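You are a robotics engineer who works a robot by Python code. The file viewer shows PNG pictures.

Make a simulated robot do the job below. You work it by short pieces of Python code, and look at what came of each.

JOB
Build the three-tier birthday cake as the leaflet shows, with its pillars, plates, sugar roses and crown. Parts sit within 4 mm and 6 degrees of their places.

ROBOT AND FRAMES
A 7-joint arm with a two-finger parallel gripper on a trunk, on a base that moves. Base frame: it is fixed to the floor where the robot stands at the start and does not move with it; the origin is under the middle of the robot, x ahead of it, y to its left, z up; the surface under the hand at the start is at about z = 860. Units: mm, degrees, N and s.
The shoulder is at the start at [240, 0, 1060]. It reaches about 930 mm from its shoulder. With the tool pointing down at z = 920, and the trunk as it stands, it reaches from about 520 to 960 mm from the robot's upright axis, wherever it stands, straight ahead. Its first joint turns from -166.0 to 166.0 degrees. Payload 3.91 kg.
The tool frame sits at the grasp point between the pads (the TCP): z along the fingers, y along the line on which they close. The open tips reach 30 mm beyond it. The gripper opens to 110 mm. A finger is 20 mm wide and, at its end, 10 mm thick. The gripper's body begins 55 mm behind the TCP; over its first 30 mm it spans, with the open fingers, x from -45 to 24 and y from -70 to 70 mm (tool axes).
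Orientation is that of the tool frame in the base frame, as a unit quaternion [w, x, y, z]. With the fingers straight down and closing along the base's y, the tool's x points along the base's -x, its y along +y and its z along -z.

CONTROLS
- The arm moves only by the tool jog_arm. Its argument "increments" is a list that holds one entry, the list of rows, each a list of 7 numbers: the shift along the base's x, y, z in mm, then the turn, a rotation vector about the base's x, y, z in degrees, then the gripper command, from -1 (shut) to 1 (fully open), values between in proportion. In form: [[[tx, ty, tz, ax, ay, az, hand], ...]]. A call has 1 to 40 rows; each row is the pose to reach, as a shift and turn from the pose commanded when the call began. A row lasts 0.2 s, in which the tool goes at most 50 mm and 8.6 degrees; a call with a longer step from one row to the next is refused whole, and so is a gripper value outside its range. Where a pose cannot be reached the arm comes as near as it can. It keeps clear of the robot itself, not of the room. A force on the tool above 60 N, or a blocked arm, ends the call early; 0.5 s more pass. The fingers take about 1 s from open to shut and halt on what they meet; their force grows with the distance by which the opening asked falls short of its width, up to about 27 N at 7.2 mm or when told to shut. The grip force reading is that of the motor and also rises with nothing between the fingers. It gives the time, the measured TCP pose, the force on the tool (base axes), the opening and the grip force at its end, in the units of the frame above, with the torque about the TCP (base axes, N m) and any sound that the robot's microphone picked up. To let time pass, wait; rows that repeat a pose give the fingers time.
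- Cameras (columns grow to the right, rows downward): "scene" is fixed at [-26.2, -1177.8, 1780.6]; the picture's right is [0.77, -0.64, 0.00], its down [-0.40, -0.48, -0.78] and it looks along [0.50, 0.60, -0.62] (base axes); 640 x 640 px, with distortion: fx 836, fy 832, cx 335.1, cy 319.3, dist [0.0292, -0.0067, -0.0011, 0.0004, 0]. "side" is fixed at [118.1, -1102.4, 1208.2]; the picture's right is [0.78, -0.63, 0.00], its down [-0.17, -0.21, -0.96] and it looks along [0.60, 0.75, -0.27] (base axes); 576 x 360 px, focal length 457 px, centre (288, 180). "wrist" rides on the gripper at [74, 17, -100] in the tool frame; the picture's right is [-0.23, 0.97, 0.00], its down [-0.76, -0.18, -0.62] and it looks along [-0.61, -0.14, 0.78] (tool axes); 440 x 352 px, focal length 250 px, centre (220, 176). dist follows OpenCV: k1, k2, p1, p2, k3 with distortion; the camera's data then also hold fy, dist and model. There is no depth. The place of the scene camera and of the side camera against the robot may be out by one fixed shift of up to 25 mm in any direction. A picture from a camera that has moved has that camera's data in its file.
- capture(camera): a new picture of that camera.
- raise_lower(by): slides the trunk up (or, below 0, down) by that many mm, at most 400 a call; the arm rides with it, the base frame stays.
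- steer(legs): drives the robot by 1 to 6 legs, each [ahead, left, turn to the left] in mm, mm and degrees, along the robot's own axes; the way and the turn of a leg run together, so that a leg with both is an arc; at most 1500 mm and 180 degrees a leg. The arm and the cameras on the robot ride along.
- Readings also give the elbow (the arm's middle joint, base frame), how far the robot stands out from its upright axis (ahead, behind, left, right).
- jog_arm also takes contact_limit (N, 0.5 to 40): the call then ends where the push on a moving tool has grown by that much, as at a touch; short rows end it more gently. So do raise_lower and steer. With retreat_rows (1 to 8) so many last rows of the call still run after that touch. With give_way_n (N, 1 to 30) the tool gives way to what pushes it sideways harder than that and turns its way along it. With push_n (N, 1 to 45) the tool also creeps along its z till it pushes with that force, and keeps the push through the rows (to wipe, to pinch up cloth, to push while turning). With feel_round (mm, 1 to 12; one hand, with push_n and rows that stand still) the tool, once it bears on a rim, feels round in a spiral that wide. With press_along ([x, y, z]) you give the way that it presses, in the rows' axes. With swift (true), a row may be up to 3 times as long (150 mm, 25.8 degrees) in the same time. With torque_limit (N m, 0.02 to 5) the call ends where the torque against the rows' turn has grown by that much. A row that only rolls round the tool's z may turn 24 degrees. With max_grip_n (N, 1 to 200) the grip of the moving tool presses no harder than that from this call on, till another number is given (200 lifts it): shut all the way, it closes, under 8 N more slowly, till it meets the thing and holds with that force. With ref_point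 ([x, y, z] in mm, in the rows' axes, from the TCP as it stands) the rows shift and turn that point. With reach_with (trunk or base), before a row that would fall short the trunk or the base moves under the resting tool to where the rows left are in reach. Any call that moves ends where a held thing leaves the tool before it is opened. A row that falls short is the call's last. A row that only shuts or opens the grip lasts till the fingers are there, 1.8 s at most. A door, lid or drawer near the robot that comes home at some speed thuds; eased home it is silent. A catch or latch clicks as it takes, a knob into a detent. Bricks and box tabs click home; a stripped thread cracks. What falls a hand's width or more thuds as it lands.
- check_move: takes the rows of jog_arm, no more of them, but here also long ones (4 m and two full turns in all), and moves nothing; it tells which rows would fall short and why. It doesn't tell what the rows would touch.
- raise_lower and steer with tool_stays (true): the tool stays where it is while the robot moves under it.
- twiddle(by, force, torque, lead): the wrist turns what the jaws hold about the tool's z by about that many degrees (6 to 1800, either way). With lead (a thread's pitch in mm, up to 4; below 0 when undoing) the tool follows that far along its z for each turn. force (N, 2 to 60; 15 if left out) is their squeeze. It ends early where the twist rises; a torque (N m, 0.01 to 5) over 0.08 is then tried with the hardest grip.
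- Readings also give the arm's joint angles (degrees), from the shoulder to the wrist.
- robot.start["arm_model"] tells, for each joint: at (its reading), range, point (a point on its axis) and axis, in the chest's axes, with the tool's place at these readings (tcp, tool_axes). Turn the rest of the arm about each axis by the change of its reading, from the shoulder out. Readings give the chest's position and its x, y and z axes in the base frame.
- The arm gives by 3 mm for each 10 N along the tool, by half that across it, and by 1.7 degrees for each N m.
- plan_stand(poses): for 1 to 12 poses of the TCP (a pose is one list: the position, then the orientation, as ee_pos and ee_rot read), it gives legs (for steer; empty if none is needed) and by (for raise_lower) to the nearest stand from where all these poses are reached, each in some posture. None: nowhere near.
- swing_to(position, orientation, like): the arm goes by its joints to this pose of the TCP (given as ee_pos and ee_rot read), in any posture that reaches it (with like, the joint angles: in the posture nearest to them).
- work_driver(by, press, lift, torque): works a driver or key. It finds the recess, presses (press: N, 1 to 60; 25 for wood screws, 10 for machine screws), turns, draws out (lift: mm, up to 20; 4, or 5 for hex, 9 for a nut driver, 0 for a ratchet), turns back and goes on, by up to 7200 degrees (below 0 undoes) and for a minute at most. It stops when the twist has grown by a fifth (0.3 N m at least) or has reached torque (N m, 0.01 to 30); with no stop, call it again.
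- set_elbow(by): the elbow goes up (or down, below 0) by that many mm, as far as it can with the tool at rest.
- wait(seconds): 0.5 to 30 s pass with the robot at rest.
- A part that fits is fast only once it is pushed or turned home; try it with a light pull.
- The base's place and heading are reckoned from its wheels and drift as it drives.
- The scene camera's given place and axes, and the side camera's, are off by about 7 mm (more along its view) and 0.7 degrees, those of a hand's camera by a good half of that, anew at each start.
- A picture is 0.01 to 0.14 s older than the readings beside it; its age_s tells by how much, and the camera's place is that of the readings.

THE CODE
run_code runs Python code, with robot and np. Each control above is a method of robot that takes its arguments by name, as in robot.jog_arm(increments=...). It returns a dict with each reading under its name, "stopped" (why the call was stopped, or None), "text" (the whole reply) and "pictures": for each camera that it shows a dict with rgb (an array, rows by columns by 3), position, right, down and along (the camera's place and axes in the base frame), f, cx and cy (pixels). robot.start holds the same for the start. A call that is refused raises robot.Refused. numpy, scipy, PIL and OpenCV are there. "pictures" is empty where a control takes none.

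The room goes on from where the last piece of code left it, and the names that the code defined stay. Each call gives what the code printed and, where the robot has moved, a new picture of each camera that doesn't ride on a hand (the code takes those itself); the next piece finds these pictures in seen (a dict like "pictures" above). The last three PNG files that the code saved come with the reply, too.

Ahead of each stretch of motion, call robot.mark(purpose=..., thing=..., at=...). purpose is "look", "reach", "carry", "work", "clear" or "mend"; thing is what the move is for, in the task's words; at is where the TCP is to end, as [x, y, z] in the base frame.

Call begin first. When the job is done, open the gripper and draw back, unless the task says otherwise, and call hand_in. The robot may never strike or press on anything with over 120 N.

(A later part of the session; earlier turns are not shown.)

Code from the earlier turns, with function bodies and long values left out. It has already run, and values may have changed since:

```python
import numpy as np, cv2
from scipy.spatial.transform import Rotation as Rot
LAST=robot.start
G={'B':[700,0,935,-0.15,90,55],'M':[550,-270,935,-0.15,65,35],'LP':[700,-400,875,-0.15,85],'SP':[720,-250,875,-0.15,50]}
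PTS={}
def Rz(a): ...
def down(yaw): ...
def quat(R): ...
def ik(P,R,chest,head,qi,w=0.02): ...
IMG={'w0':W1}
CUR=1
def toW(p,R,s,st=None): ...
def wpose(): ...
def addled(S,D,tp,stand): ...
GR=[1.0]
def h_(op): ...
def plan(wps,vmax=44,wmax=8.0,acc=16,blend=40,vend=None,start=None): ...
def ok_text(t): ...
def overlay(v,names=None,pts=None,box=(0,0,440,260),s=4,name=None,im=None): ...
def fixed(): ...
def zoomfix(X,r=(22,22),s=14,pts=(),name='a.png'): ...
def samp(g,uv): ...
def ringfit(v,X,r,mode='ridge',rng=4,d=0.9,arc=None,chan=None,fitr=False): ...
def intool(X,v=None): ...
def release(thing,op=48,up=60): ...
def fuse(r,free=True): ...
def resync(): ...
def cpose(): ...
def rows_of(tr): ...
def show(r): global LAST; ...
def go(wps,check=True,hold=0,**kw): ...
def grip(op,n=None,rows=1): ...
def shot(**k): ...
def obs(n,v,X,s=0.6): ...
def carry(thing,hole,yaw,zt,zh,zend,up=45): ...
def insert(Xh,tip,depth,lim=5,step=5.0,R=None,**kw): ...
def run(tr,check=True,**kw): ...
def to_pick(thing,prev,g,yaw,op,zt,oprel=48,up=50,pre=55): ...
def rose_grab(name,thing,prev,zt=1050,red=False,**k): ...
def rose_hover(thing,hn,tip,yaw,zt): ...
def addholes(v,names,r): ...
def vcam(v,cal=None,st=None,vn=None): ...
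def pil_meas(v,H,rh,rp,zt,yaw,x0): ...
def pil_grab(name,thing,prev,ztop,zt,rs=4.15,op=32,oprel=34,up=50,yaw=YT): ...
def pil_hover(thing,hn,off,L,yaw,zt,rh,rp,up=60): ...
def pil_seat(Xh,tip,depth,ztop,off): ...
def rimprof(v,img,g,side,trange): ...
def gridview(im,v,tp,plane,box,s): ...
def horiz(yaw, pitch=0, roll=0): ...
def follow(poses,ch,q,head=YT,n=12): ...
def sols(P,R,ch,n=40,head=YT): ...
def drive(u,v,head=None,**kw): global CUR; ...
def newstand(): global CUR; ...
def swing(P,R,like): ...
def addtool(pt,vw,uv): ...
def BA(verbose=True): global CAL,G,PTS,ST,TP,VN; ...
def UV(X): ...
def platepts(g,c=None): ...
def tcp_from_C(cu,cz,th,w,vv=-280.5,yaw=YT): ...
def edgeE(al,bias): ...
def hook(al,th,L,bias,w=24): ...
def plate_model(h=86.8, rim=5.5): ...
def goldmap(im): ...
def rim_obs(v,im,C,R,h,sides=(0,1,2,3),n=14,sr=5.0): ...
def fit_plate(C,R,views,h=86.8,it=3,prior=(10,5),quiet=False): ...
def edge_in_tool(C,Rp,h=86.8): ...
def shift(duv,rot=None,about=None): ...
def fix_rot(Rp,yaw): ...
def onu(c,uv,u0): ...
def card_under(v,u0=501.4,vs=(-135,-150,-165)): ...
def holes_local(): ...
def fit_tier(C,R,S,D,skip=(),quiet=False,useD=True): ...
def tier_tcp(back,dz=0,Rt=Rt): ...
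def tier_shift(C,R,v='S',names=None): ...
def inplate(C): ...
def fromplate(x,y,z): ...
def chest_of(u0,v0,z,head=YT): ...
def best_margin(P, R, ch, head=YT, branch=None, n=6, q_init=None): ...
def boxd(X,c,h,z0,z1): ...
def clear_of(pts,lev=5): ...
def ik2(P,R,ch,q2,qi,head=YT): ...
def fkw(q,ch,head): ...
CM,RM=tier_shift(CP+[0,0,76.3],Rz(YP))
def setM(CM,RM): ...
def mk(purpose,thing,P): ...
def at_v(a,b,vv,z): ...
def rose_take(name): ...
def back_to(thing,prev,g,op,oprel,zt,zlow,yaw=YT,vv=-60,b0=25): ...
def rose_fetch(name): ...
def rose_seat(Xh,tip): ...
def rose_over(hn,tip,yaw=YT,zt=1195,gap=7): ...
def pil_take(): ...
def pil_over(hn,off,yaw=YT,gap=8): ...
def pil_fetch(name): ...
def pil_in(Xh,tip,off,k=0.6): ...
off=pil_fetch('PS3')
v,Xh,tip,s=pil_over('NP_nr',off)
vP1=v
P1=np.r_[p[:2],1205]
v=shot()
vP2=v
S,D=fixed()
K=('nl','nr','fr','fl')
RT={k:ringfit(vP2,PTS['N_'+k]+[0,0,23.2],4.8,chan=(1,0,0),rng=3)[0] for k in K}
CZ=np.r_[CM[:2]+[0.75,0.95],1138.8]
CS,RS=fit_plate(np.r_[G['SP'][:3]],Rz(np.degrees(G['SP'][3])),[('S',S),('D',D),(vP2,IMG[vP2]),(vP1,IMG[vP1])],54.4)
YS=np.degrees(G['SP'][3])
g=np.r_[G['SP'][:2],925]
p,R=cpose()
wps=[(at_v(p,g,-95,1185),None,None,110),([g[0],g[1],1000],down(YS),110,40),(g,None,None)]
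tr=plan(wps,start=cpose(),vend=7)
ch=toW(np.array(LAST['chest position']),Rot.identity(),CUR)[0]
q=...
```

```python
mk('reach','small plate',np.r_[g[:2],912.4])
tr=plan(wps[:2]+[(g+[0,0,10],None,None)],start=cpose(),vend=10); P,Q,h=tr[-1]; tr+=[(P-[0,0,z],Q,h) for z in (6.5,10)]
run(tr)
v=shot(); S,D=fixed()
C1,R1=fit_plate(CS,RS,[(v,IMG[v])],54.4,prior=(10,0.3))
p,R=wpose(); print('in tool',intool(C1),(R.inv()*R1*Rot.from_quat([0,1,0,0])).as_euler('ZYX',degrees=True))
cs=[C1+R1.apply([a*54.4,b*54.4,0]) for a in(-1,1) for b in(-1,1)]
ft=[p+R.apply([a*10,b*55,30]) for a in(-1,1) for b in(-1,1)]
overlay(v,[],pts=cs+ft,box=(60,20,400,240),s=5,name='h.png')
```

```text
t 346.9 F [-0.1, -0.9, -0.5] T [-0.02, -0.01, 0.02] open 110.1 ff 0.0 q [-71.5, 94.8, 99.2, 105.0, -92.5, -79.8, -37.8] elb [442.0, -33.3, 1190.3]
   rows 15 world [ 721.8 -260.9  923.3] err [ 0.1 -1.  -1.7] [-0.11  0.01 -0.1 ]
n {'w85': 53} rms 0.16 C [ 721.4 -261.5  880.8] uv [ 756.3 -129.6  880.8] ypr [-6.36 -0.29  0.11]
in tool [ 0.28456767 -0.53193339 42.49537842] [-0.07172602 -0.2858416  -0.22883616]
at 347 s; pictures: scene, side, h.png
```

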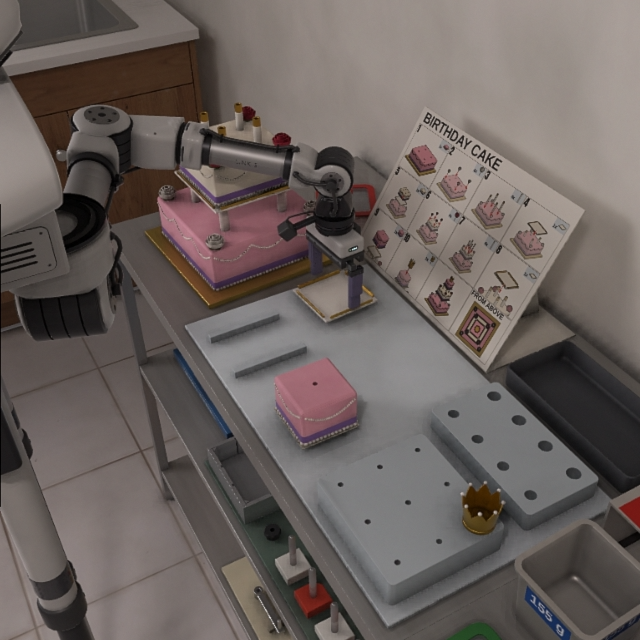

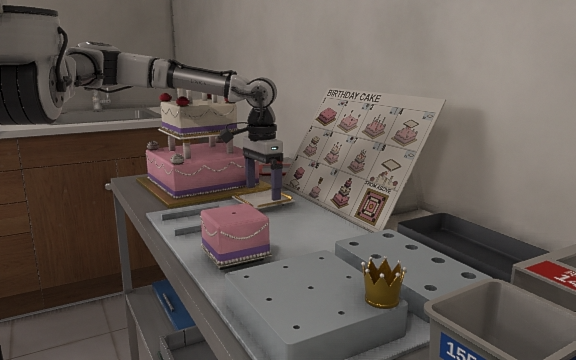

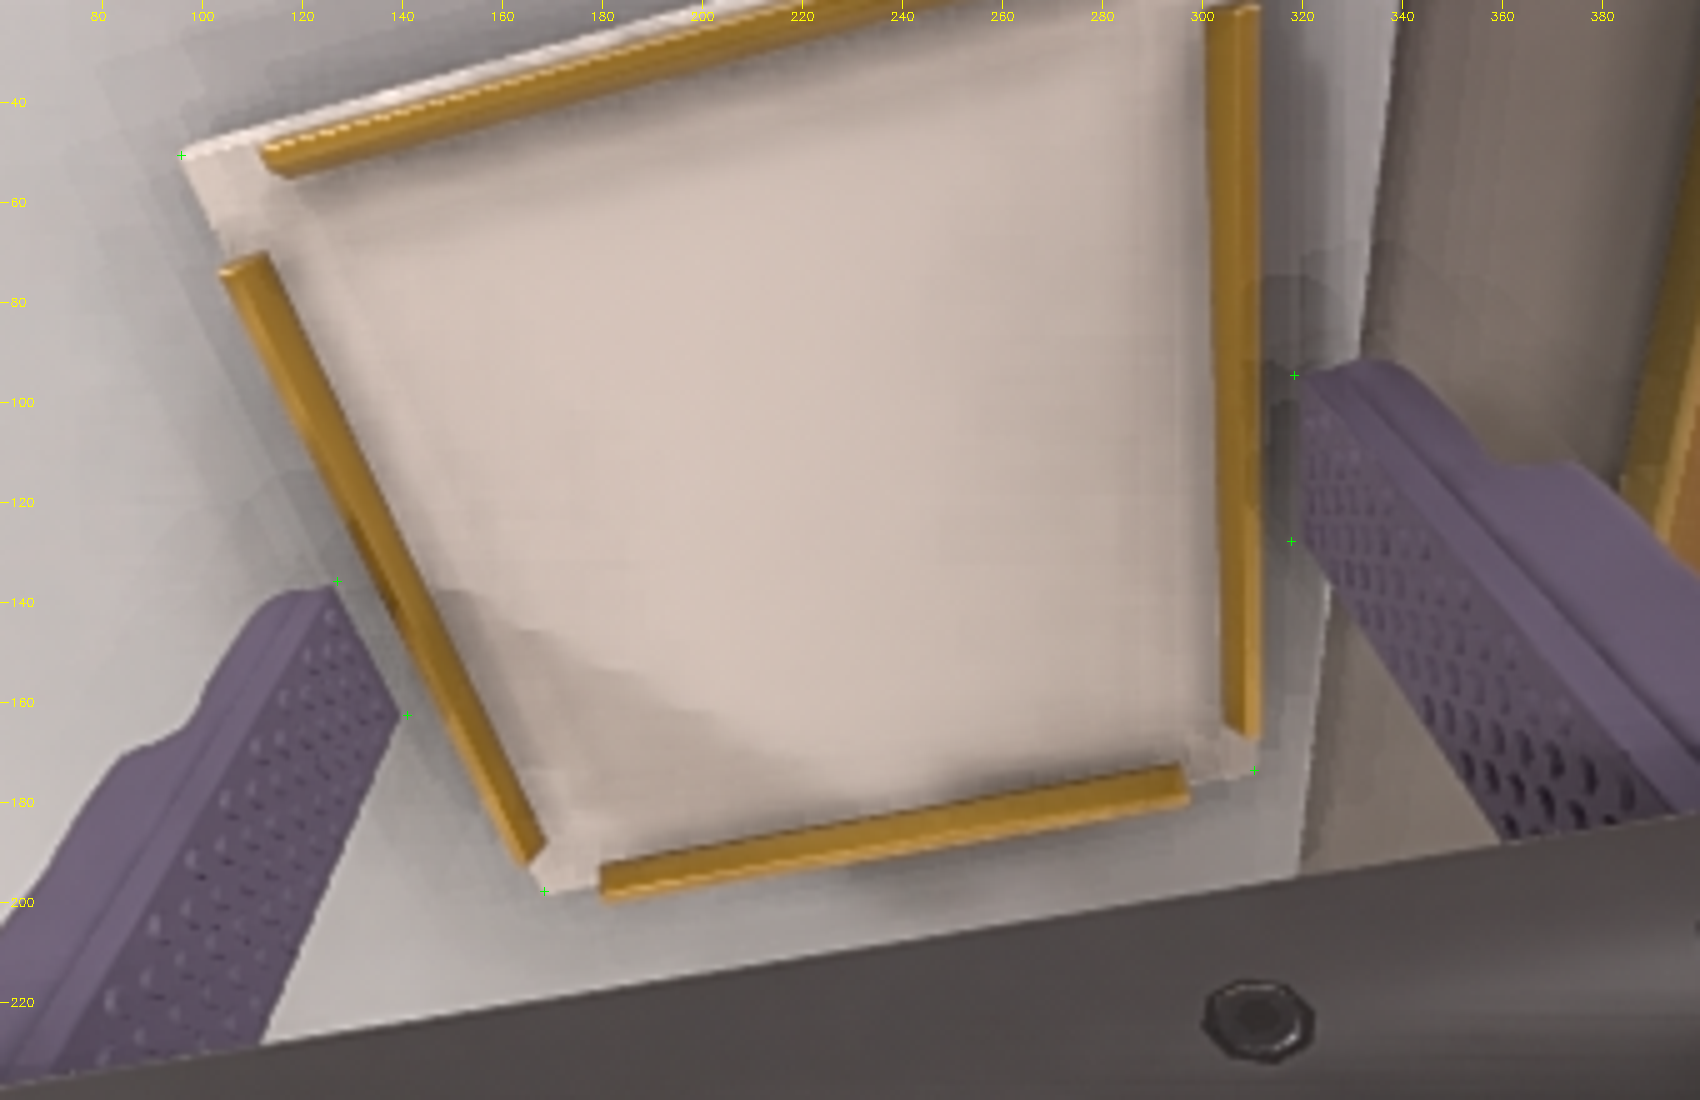

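```python
p,R=cpose(); d=R.apply([0.2,-1.0,0]); hh=GR[0]
run([(p+d*0.8-[0,0,3],R,hh),(p+d-[0,0,5],R,hh)])
def plate_in_tool(C,Rr,quiet=False):
    v=shot(); C1,R1=fit_plate(C,Rr,[(v,IMG[v])],54.4,prior=(10,0.3))
    p,R=wpose(); e=(R.inv()*R1*Rot.from_quat([0,1,0,0])).as_euler('ZYX',degrees=True); print('in tool',intool(C1).round(2),e.round(2))
    cs=[C1+R1.apply([a*54.4,b*54.4,0]) for a in(-1,1) for b in(-1,1)]
    overlay(v,[],pts=cs,box=(60,0,400,240),s=5,name='h.png'); return v,C1,R1,intool(C1)
v,C1,R1,o=plate_in_tool(C1,R1)
```

```text
t 347.5 F [0.1, -0.3, 0.9] T [-0.05, 0.02, -0.02] open 110.1 ff 0.0 q [-71.2, 94.4, 99.6, 104.7, -92.0, -79.5, -37.8] elb [443.0, -37.7, 1190.9]
   rows 2 world [ 722.6 -261.   919.9] err [1.2 0.2 0.5] [-0.19  0.01 -0.06]
n {'w86': 53} rms 0.16 C [ 721.5 -261.   882.7] uv [ 756.3 -129.1  882.7] ypr [-6.32 -0.24  0.06]
in tool [ 1.05  0.11 37.15] [-0.12 -0.22 -0.29]
at 348 s; pictures: scene, side, h.png
```

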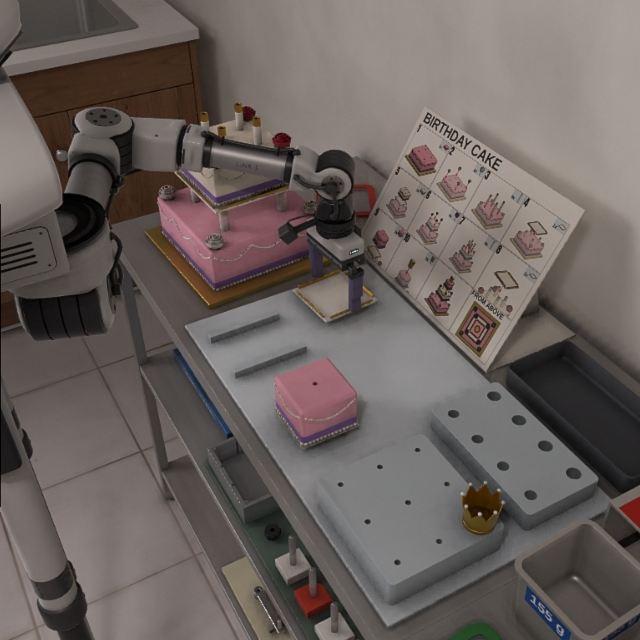

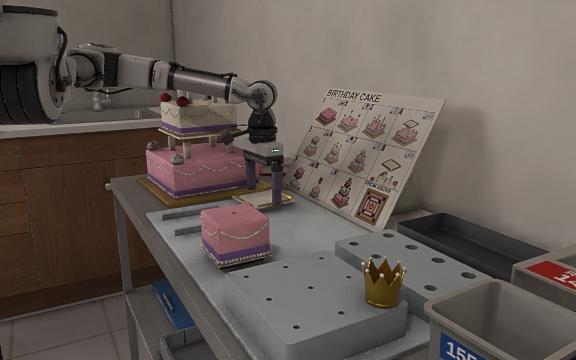

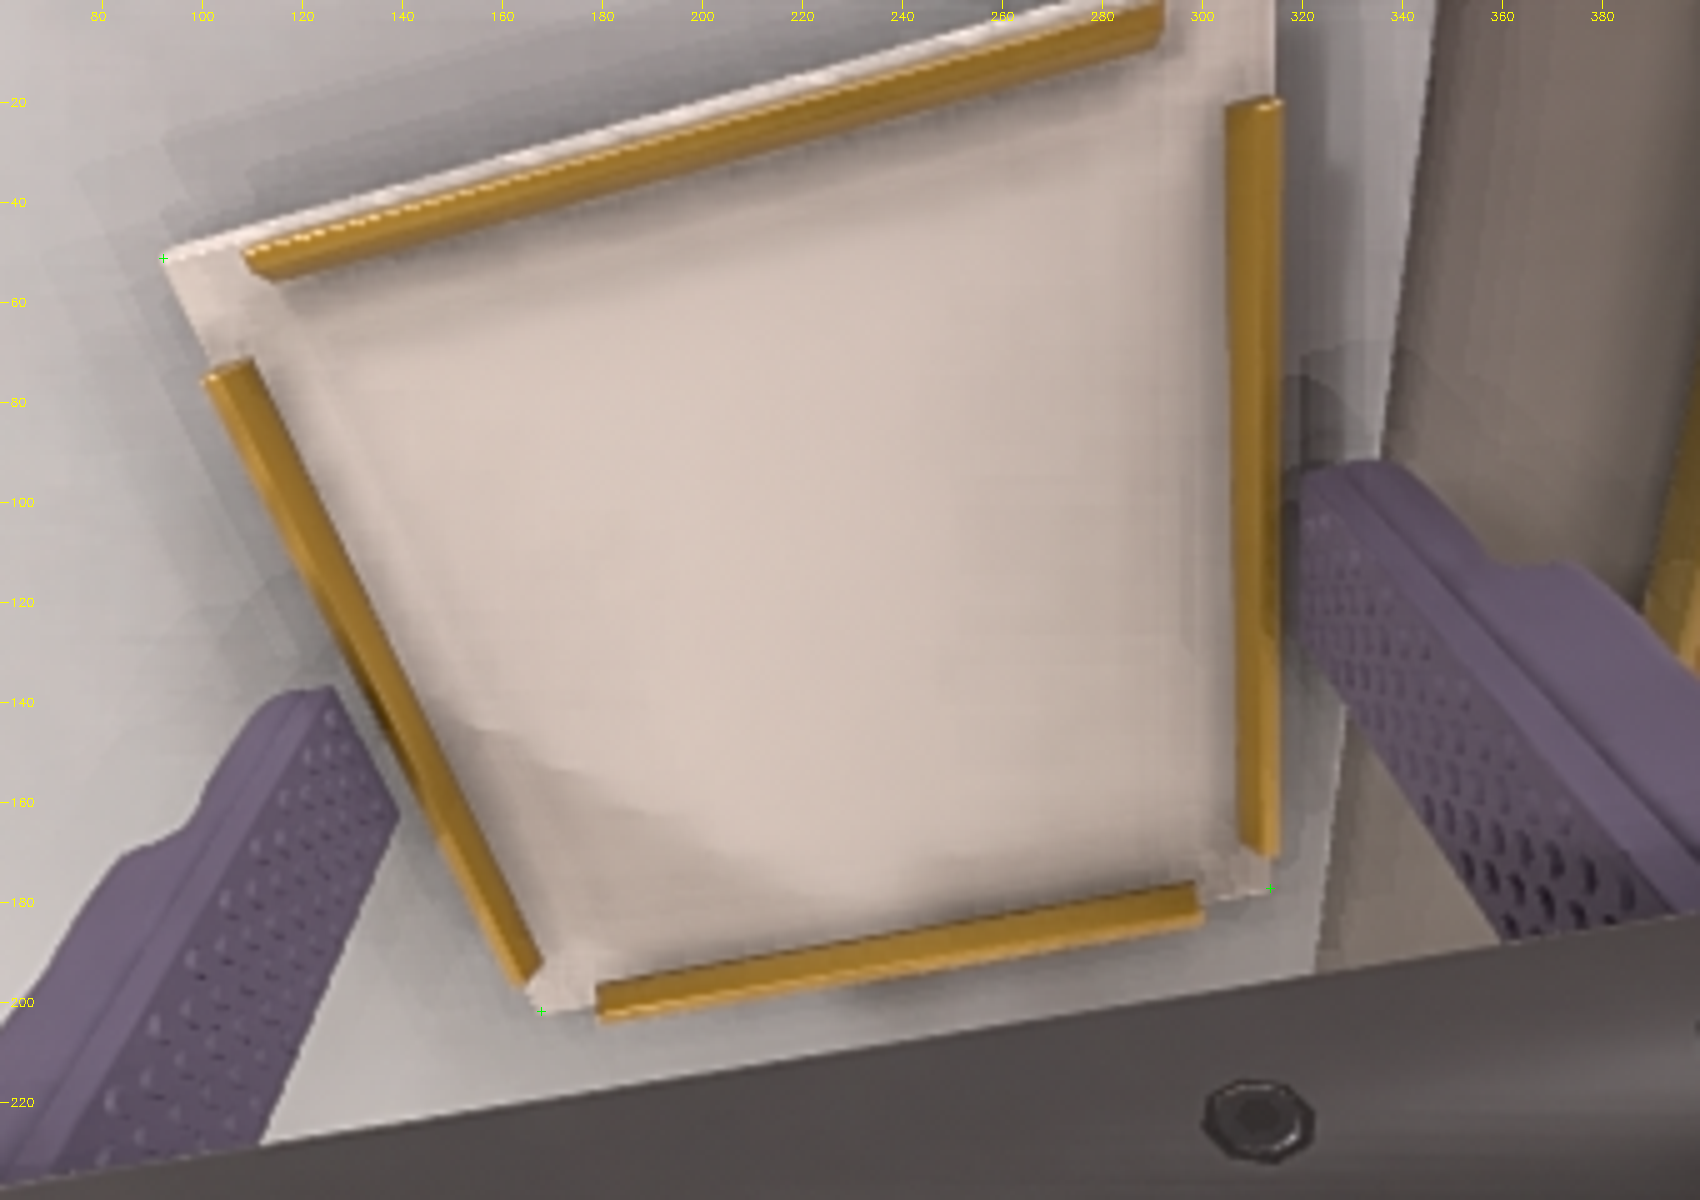

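```python
p,R=cpose(); d=R.apply([0.4,0,0])
r=run([(p+d-[0,0,3.5],R,hh),(p+d-[0,0,6.7],R,hh)],contact_limit=3)
v,C1,R1,o=plate_in_tool(C1,R1)
assert not r['stopped'] and abs(o[1])<1.4 and o[2]<31.6
r=grip(0,18)
v,C1,R1,o=plate_in_tool(C1,R1)
```

```text
t 348.2 F [0.9, 0.3, -0.4] T [0.0, -0.01, 0.01] open 110.1 ff 0.0 q [-71.3, 93.9, 100.1, 104.7, -91.4, -79.2, -37.9] elb [444.6, -31.3, 1185.8]
   rows 2 world [ 720.9 -259.8  913.4] err [-0.4  1.3  0.5] [-0.02  0.   -0.05]
n {'w87': 54} rms 0.2 C [ 720.3 -260.3  882.1] uv [ 755.1 -128.6  882.1] ypr [-6.34 -0.17  0.02]
in tool [ 0.46 -0.46 31.32] [-0.09 -0.16 -0.13]
t 349.1 F [0.3, -0.3, -0.9] T [0.0, -0.01, -0.05] open 107.3 ff 16.5 q [-71.3, 93.9, 100.1, 104.9, -91.3, -79.2, -38.1] elb [444.6, -31.3, 1185.8]
    ['mean force: [-0.4, -0.3, 0.0]']
n {'w88': 54} rms 0.16 C [ 719.7 -261.3  882.6] uv [ 754.6 -129.7  882.6] ypr [-6.36 -0.15 -0.01]
in tool [-0.14  0.06 31.36] [-0.07 -0.15 -0.1 ]
at 349 s; pictures: scene, side, h.png
```

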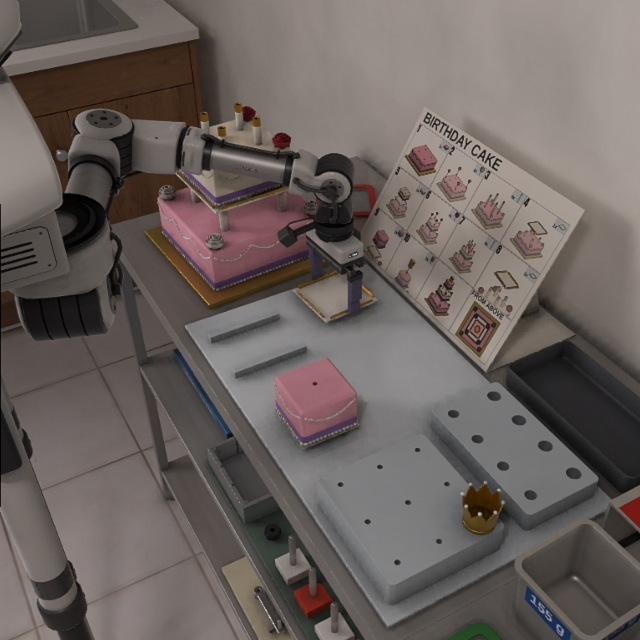

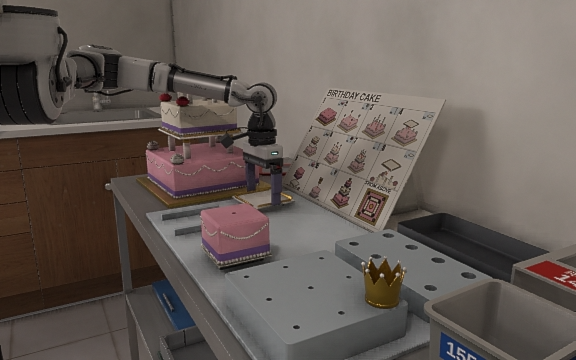

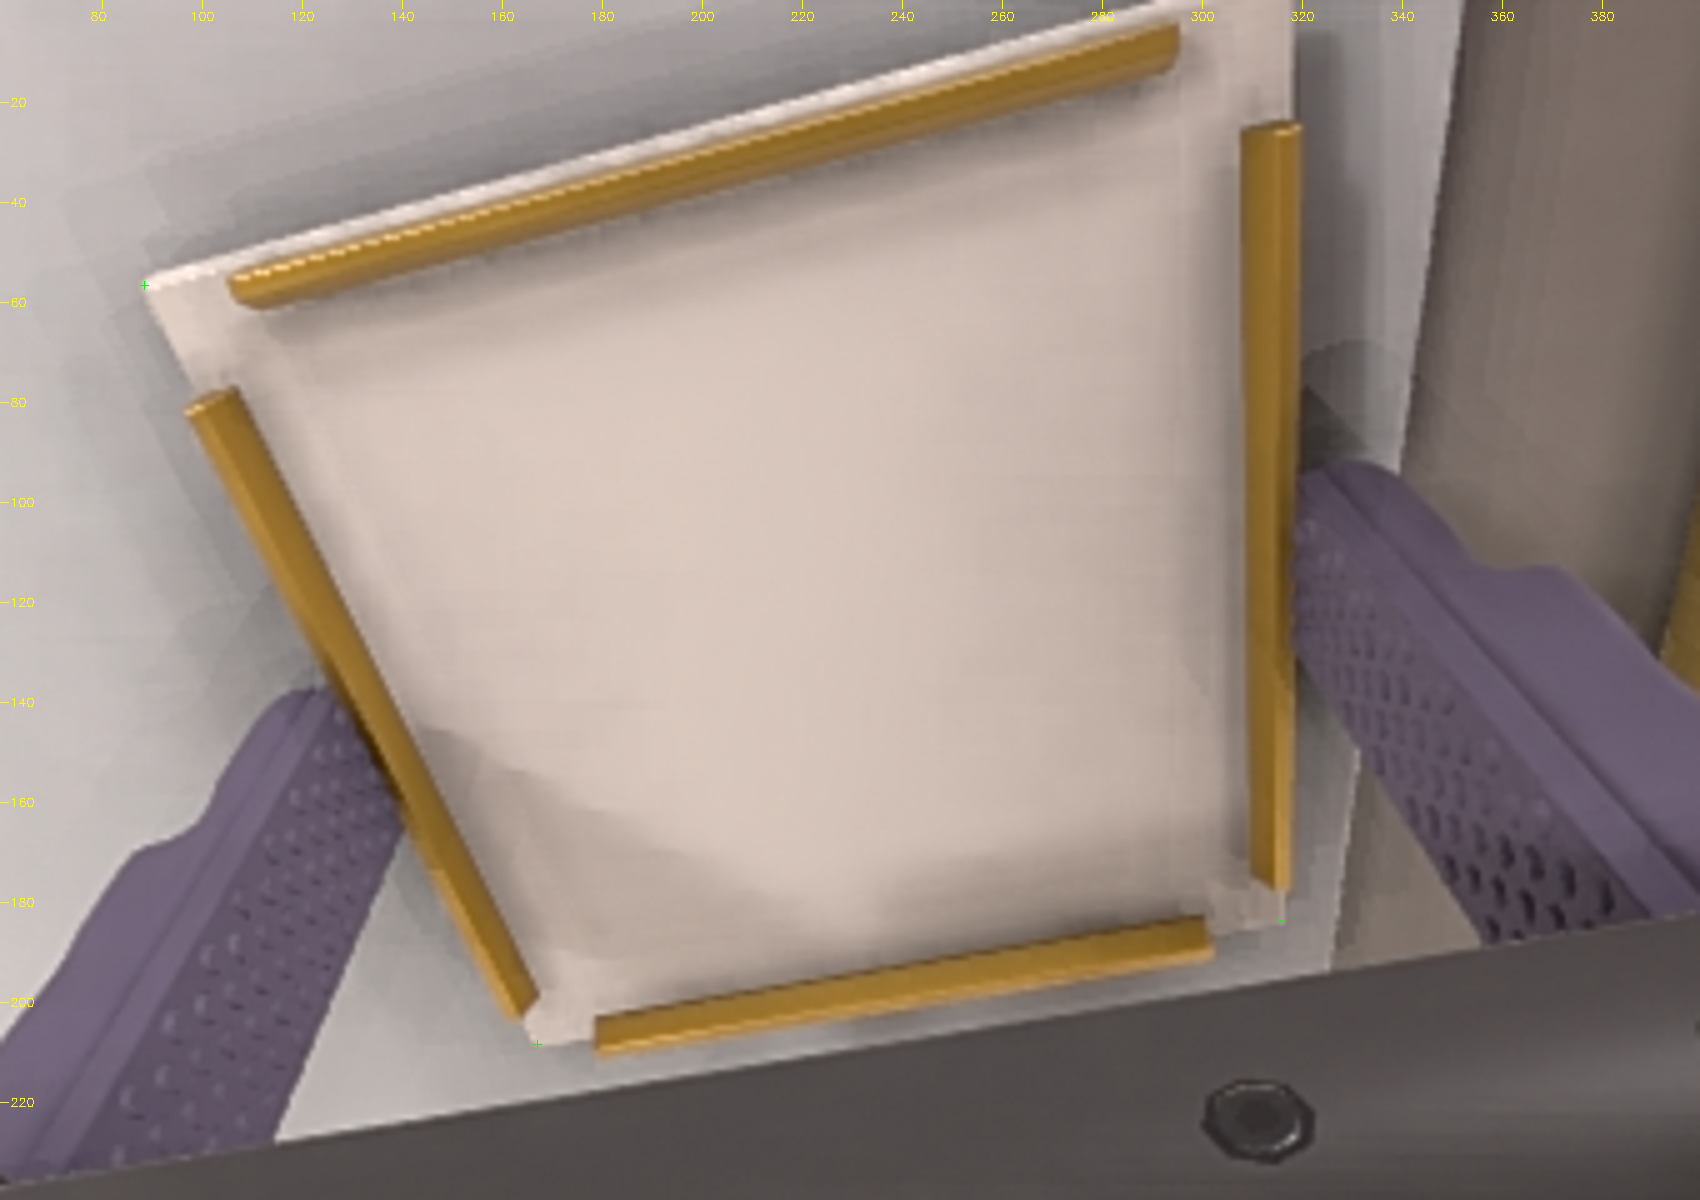

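```python
Pin=o.copy(); p,R=wpose(); PRin=R.inv()*R1
YM=RM.as_euler('ZYX',degrees=True)[0]
Rt2=down(YM+0.07)
tgt=np.r_[(CZ-[0.5,0.3,0]-Rt2.apply(Pin))[:2],1138.8+3+Pin[2]]; print(tgt,YM)
mk('carry','small plate',tgt)
p,R=cpose()
run([(p+[0,0,z],R,GR[0]) for z in (4,12,24)])
p1,R1w=wpose(); v,C1,R1,o=plate_in_tool(p1+R1w.apply(Pin),R1w*PRin)
assert np.linalg.norm(o-Pin)<0.8
p,R=cpose(); zh=tgt[2]+9.5+6
tr=plan([([p[0],p[1],1150],None,None,80),(at_v(p,tgt,-30,1210),Rt2,None,50),([tgt[0],tgt[1],1210],None,None,10),([tgt[0],tgt[1],zh+10],None,None)],start=cpose(),vend=8,vmax=38,acc=12)
P,Q,h=tr[-1]; tr+=[(P-[0,0,z],Q,h) for z in (5,8.5,10)]
run(tr)
p1,R1w=wpose(); v,C1,R1,o=plate_in_tool(p1+R1w.apply(Pin),R1w*PRin)
S,D=fixed()
overlay(v,[],pts=list(RT.values()),box=(0,0,440,260),s=4,name='h.png')
zoomfix(CZ,(45,30),8,[PTS['Z_'+k] for k in K],'a.png')
```

```text
[ 699.49832428    0.84224854 1173.15765927] -6.748205589560977
t 350.1 F [0.8, 0.1, -1.5] T [0.02, 0.02, 0.04] open 107.3 ff 15.6 q [-71.6, 95.3, 97.6, 105.2, -93.2, -81.2, -37.9] elb [440.0, -32.7, 1192.2]
   rows 3 world [ 721.1 -260.8  938.4] err [0.2 0.1 1.2] [-0.01  0.   -0.03]
n {'w89': 54} rms 0.16 C [ 721.2 -260.8  907. ] uv [ 756. -129.  907.] ypr [-6.36 -0.18 -0.04]
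in tool [-0.16  0.08 31.4 ] [-0.07 -0.17 -0.08]
t 354.3 F [-0.4, 0.2, -0.1] T [-0.01, 0.03, 0.02] open 107.3 ff 16.0 q [-86.4, 107.7, 77.8, 75.0, -104.3, -105.9, 3.2] elb [353.0, -7.3, 1287.5]
   rows 20 world [ 699.5    0.8 1188.3] err [-0.  -0.1 -0.4] [ 0.12  0.11 -0.1 ]
n {'w90': 50} rms 0.6 C [ 699.6    1.  1157. ] uv [ 688.3  124.8 1157. ] ypr [-6.63 -0.12  0.19]
in tool [-0.16  0.14 31.26] [-0.14 -0.24 -0.08]
at 354 s; pictures: scene, side, h.png, a.png
```

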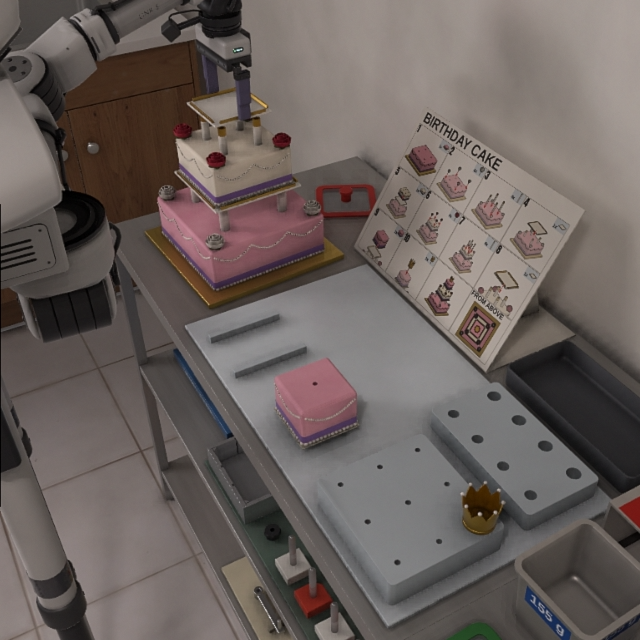

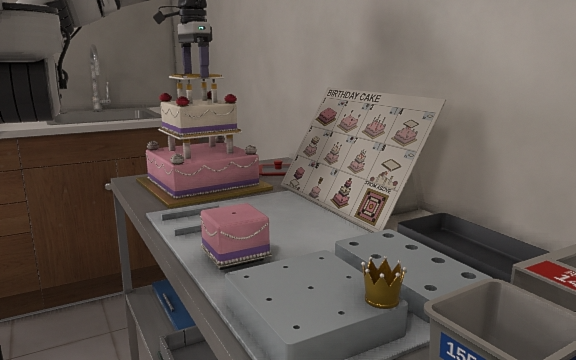

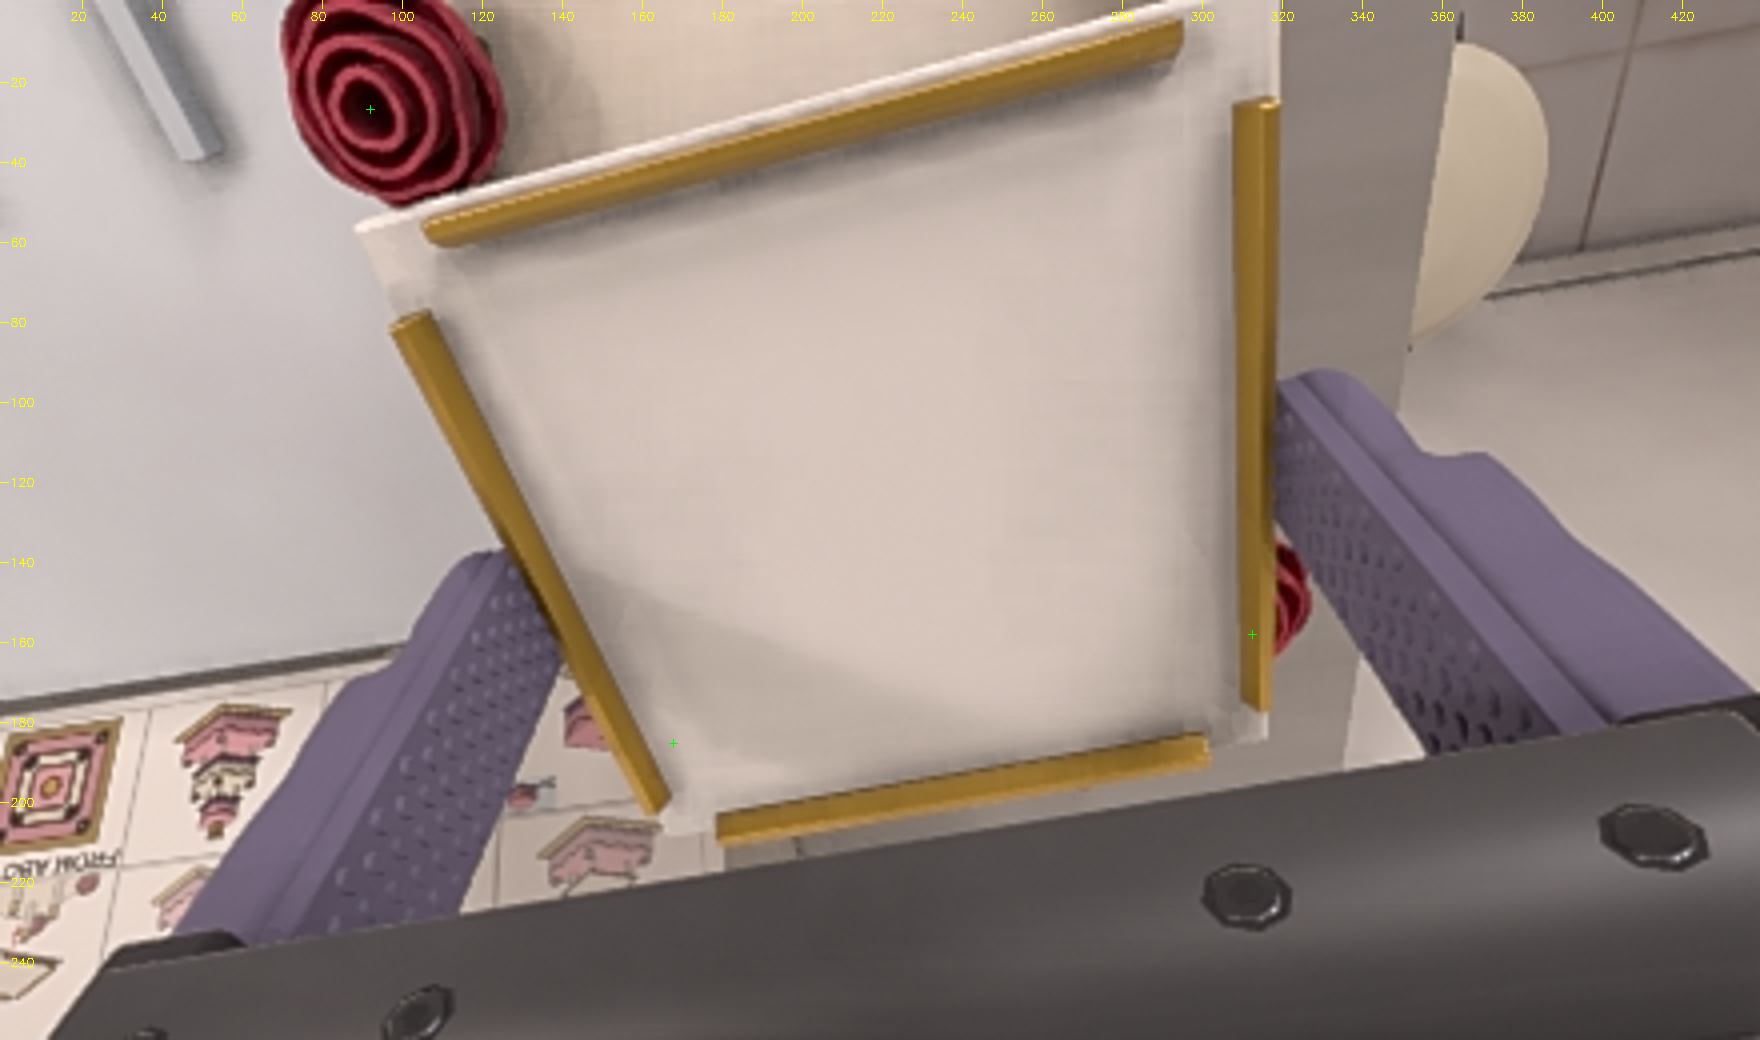

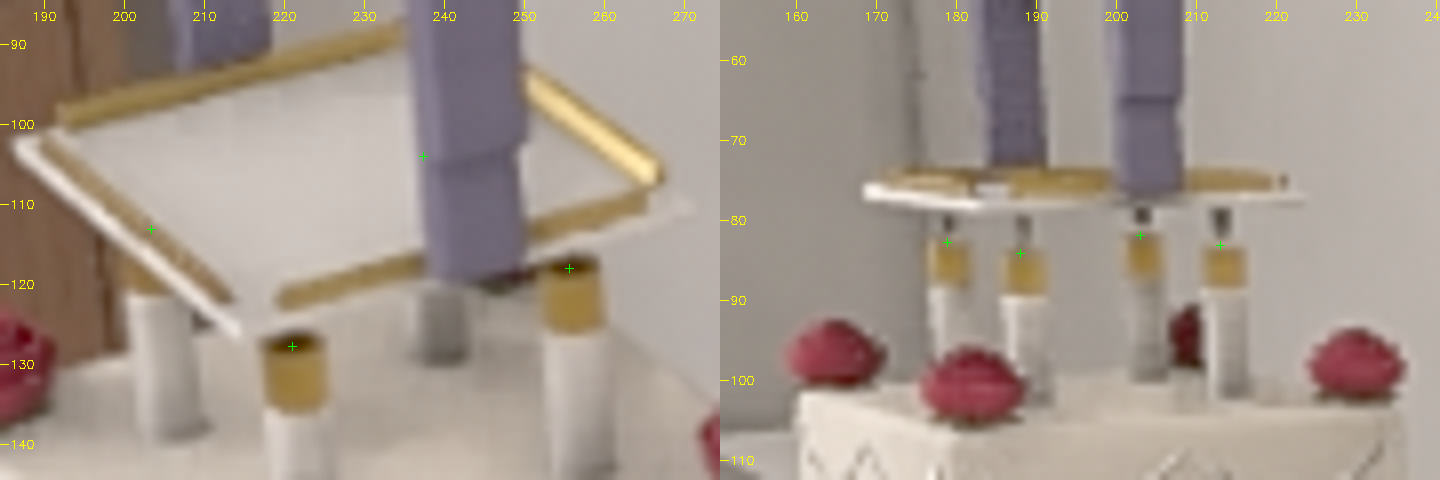

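```python
Yr,sr,_=ringfit(v,RT['nr'],4.8,chan=(1,0,0),rng=3); dl=Yr-RT['nr']; print(dl,sr)
p1,R1w=wpose(); cen=p1+R1w.apply(Pin); d=(CZ+dl-cen)*[1,1,0]; print('needed',d)
Cf,Rf=fit_plate(cen,R1w*PRin,[('S',S),('D',D)],54.4,prior=(10,0.3))
print([ (ringfit('S',PTS['Z_'+k],4.2,'hole',d=1.2,chan=(1,0,0),rng=3)[0]-PTS['Z_'+k]).round(1) for k in ('nr','fr')])
assert np.linalg.norm(d)<1.8
p,R=cpose(); d=d*0.8
tr=[(p+d-[0,0,z],R,GR[0]) for z in (2.5,5,7.5,10,12.5,15,17,18.5)]
r=run(tr,contact_limit=6)
p1,R1w=wpose(); v,C1,R1,o=plate_in_tool(p1+R1w.apply(Pin),R1w*PRin)
S,D=fixed(); zoomfix(CZ,(45,30),8,[],'a.png')
```

```text
[-0.01779022 -0.5018158   0.        ] 6.883862627769311
needed [ 0.58794718 -0.1989156  -0.        ]
n {'S': 28, 'D': 49} rms 1.4 C [ 700.6    0.4 1156.8] uv [ 689.4  124.5 1156.8] ypr [-6.57  1.7  -0.28]
[array([1.5, 1.4, 0. ]), array([2.8, 0.2, 0. ])]
t 356.5 F [-0.2, -0.9, -0.8] T [0.05, 0.0, 0.02] open 107.3 ff 16.1 q [-86.8, 107.1, 79.0, 76.1, -104.2, -104.5, 2.9] elb [351.9, -3.9, 1281.8]
    ["stopped in row 8: the force on the tool changed by as much as was asked; the commanded pose now lies on the row's line, as far along as the tool got"]
   rows 8 world [ 700.6    1.  1175.8] err [0.6 0.3 5.7] [ 0.09  0.08 -0.07]
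n {'w91': 47} rms 0.4 C [ 700.7    1.1 1144.6] uv [ 689.4  125.1 1144.6] ypr [-6.71 -0.18  0.24]
in tool [-0.17  0.07 31.24] [-0.06 -0.3  -0.13]
at 356 s; pictures: scene, side, h.png, a.png
```

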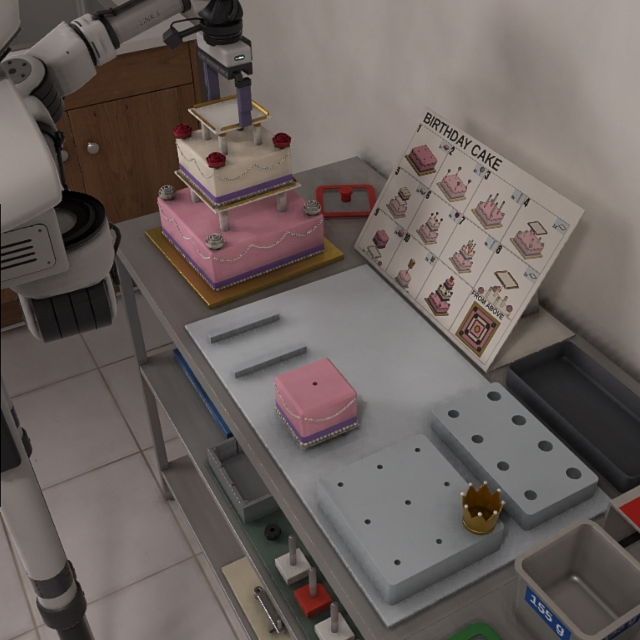

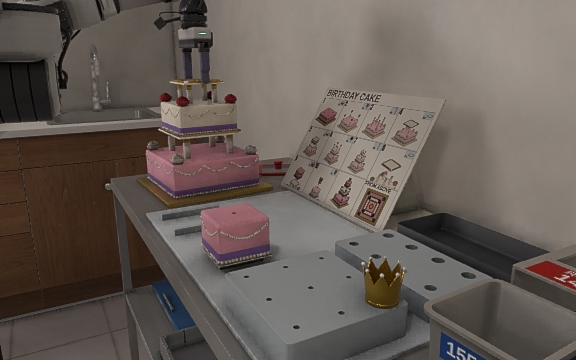

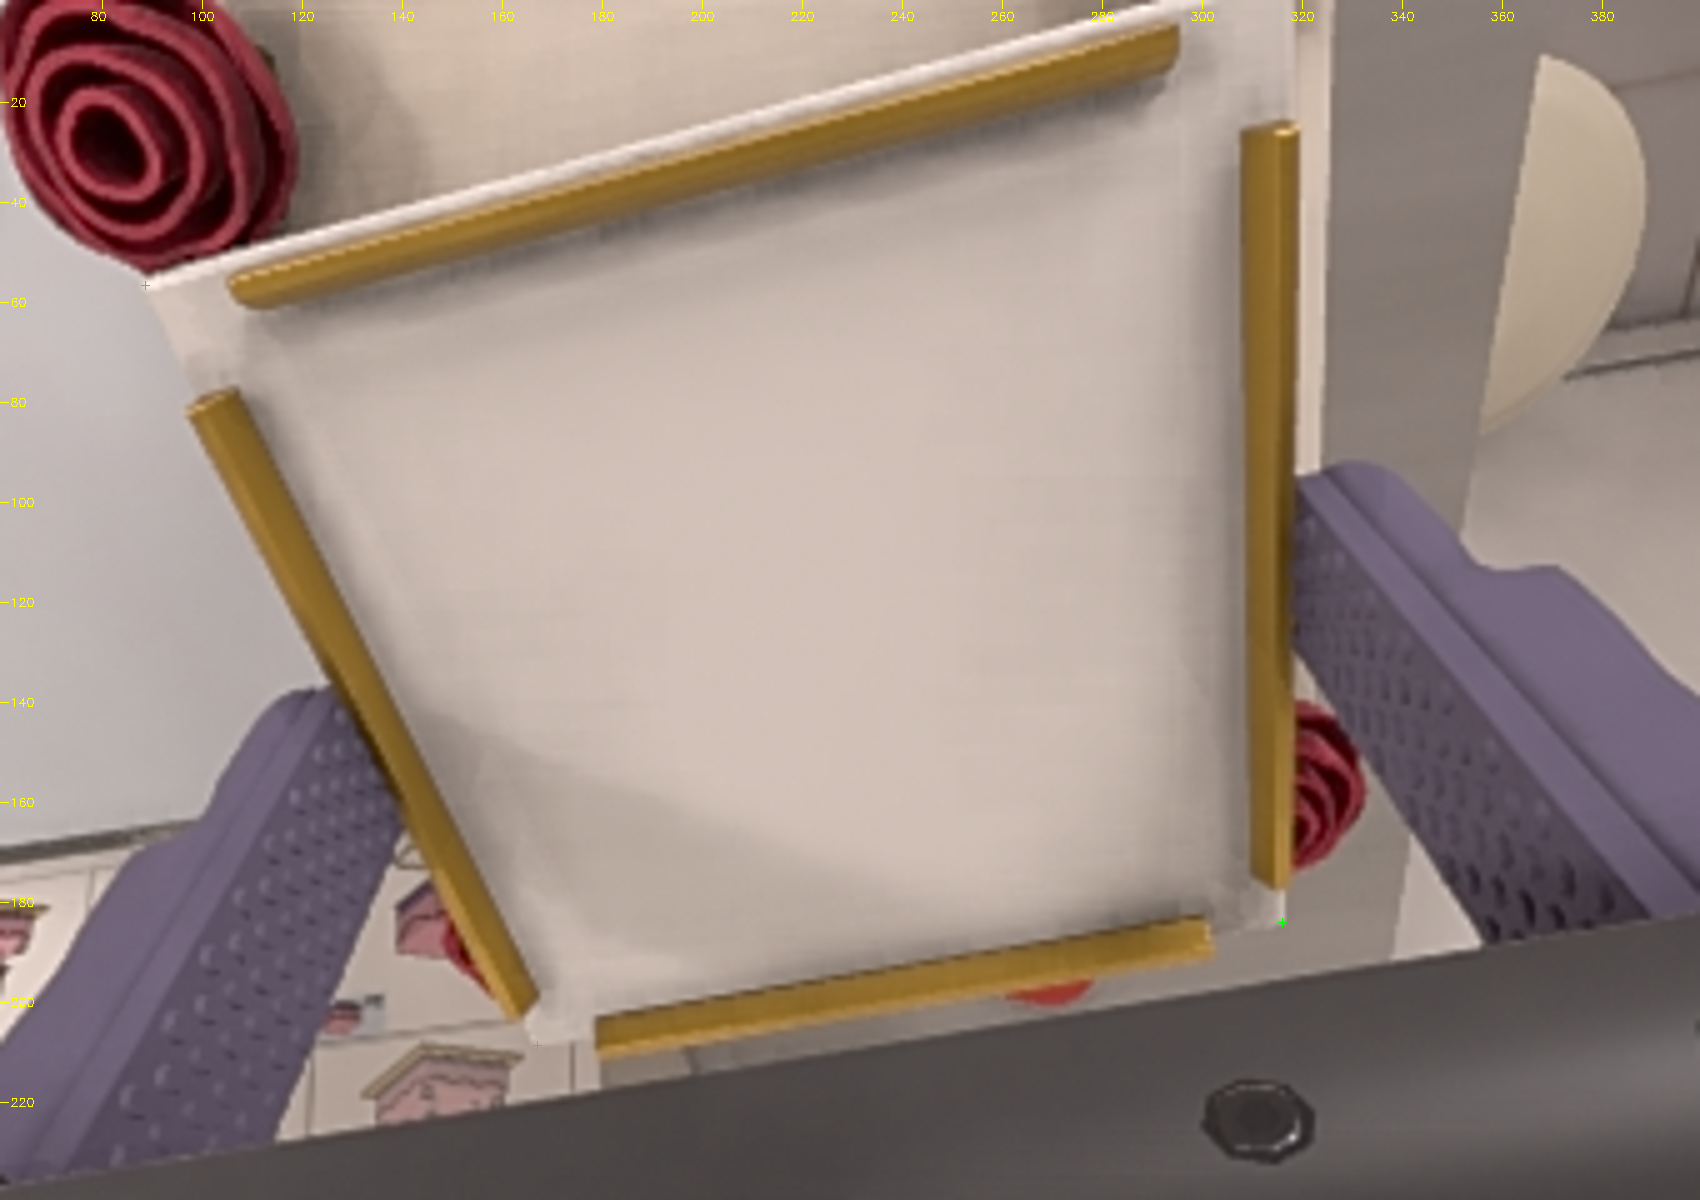

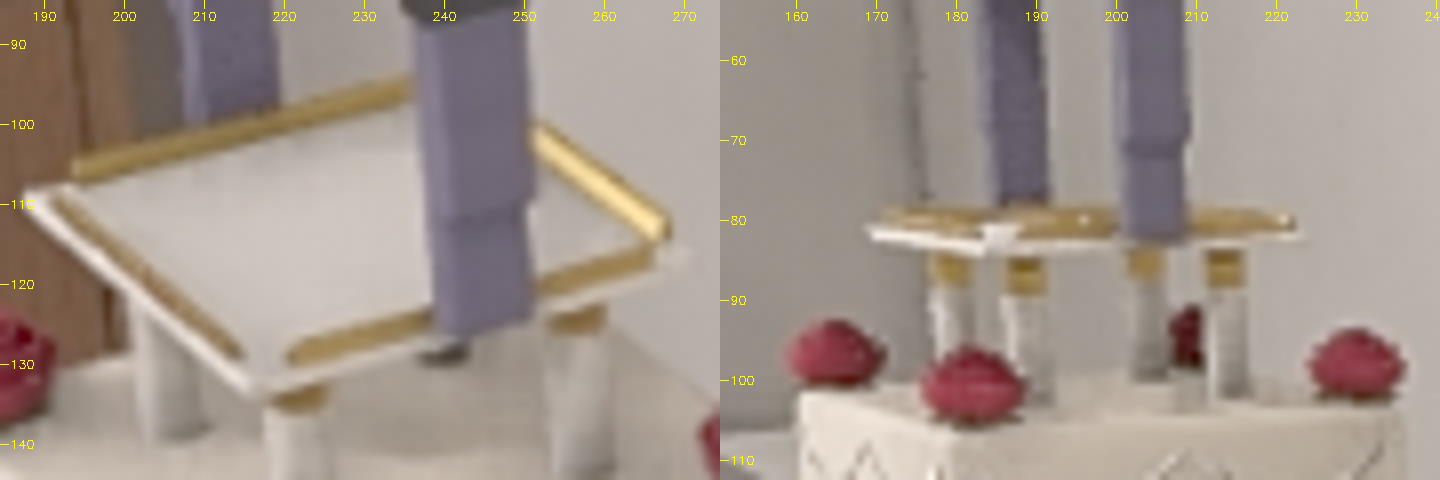

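```python
p,R=cpose(); print(p,wpose()[0])
r=run([(p-[0,0,2.3],R,GR[0])])
p1,R1w=wpose(); Yr,sr,_=ringfit(shot(),RT['nr'],4.8,chan=(1,0,0),rng=3); print(Yr-RT['nr'])
mk('clear','small plate',np.r_[p[:2],1215])
grip(110)
p1,R1w=wpose(); v,C1,R1,o=plate_in_tool(p1+R1w.apply(Pin),R1w*PRin)
S,D=fixed(); zoomfix(CZ,(45,30),8,[],'a.png')
```

```text
[ 699.95531294    0.66343571 1175.8       ] [ 700.55076981    0.97762067 1175.8       ]
t 357.5 F [0.0, -0.2, 3.0] T [-0.09, 0.0, 0.01] open 107.3 ff 15.6 q [-86.7, 106.9, 78.9, 76.1, -104.2, -104.4, 2.8] elb [354.2, -5.6, 1282.6]
   rows 1 world [ 700.9    0.3 1175.3] err [ 0.9 -0.4  1.8] [ 0.08 -0.04 -0.18]
[-0.3477951  -0.26736069  0.        ]
t 358.4 F [-0.4, 0.5, 2.2] T [0.09, 0.01, 0.02] open 110.1 ff 0.1 q [-86.7, 106.9, 79.0, 76.1, -104.0, -104.4, 2.8] elb [354.2, -5.6, 1282.6]
    ['mean force: [0.05, 0.0, 2.36]']
n {'w93': 47} rms 0.49 C [ 699.8   -0.4 1143.7] uv [ 688.8  123.6 1143.7] ypr [-6.58 -0.21 -0.06]
in tool [ 0.05  0.15 29.37] [-0.19 -0.22  0.29]
at 358 s; pictures: scene, side, h.png, a.png
```

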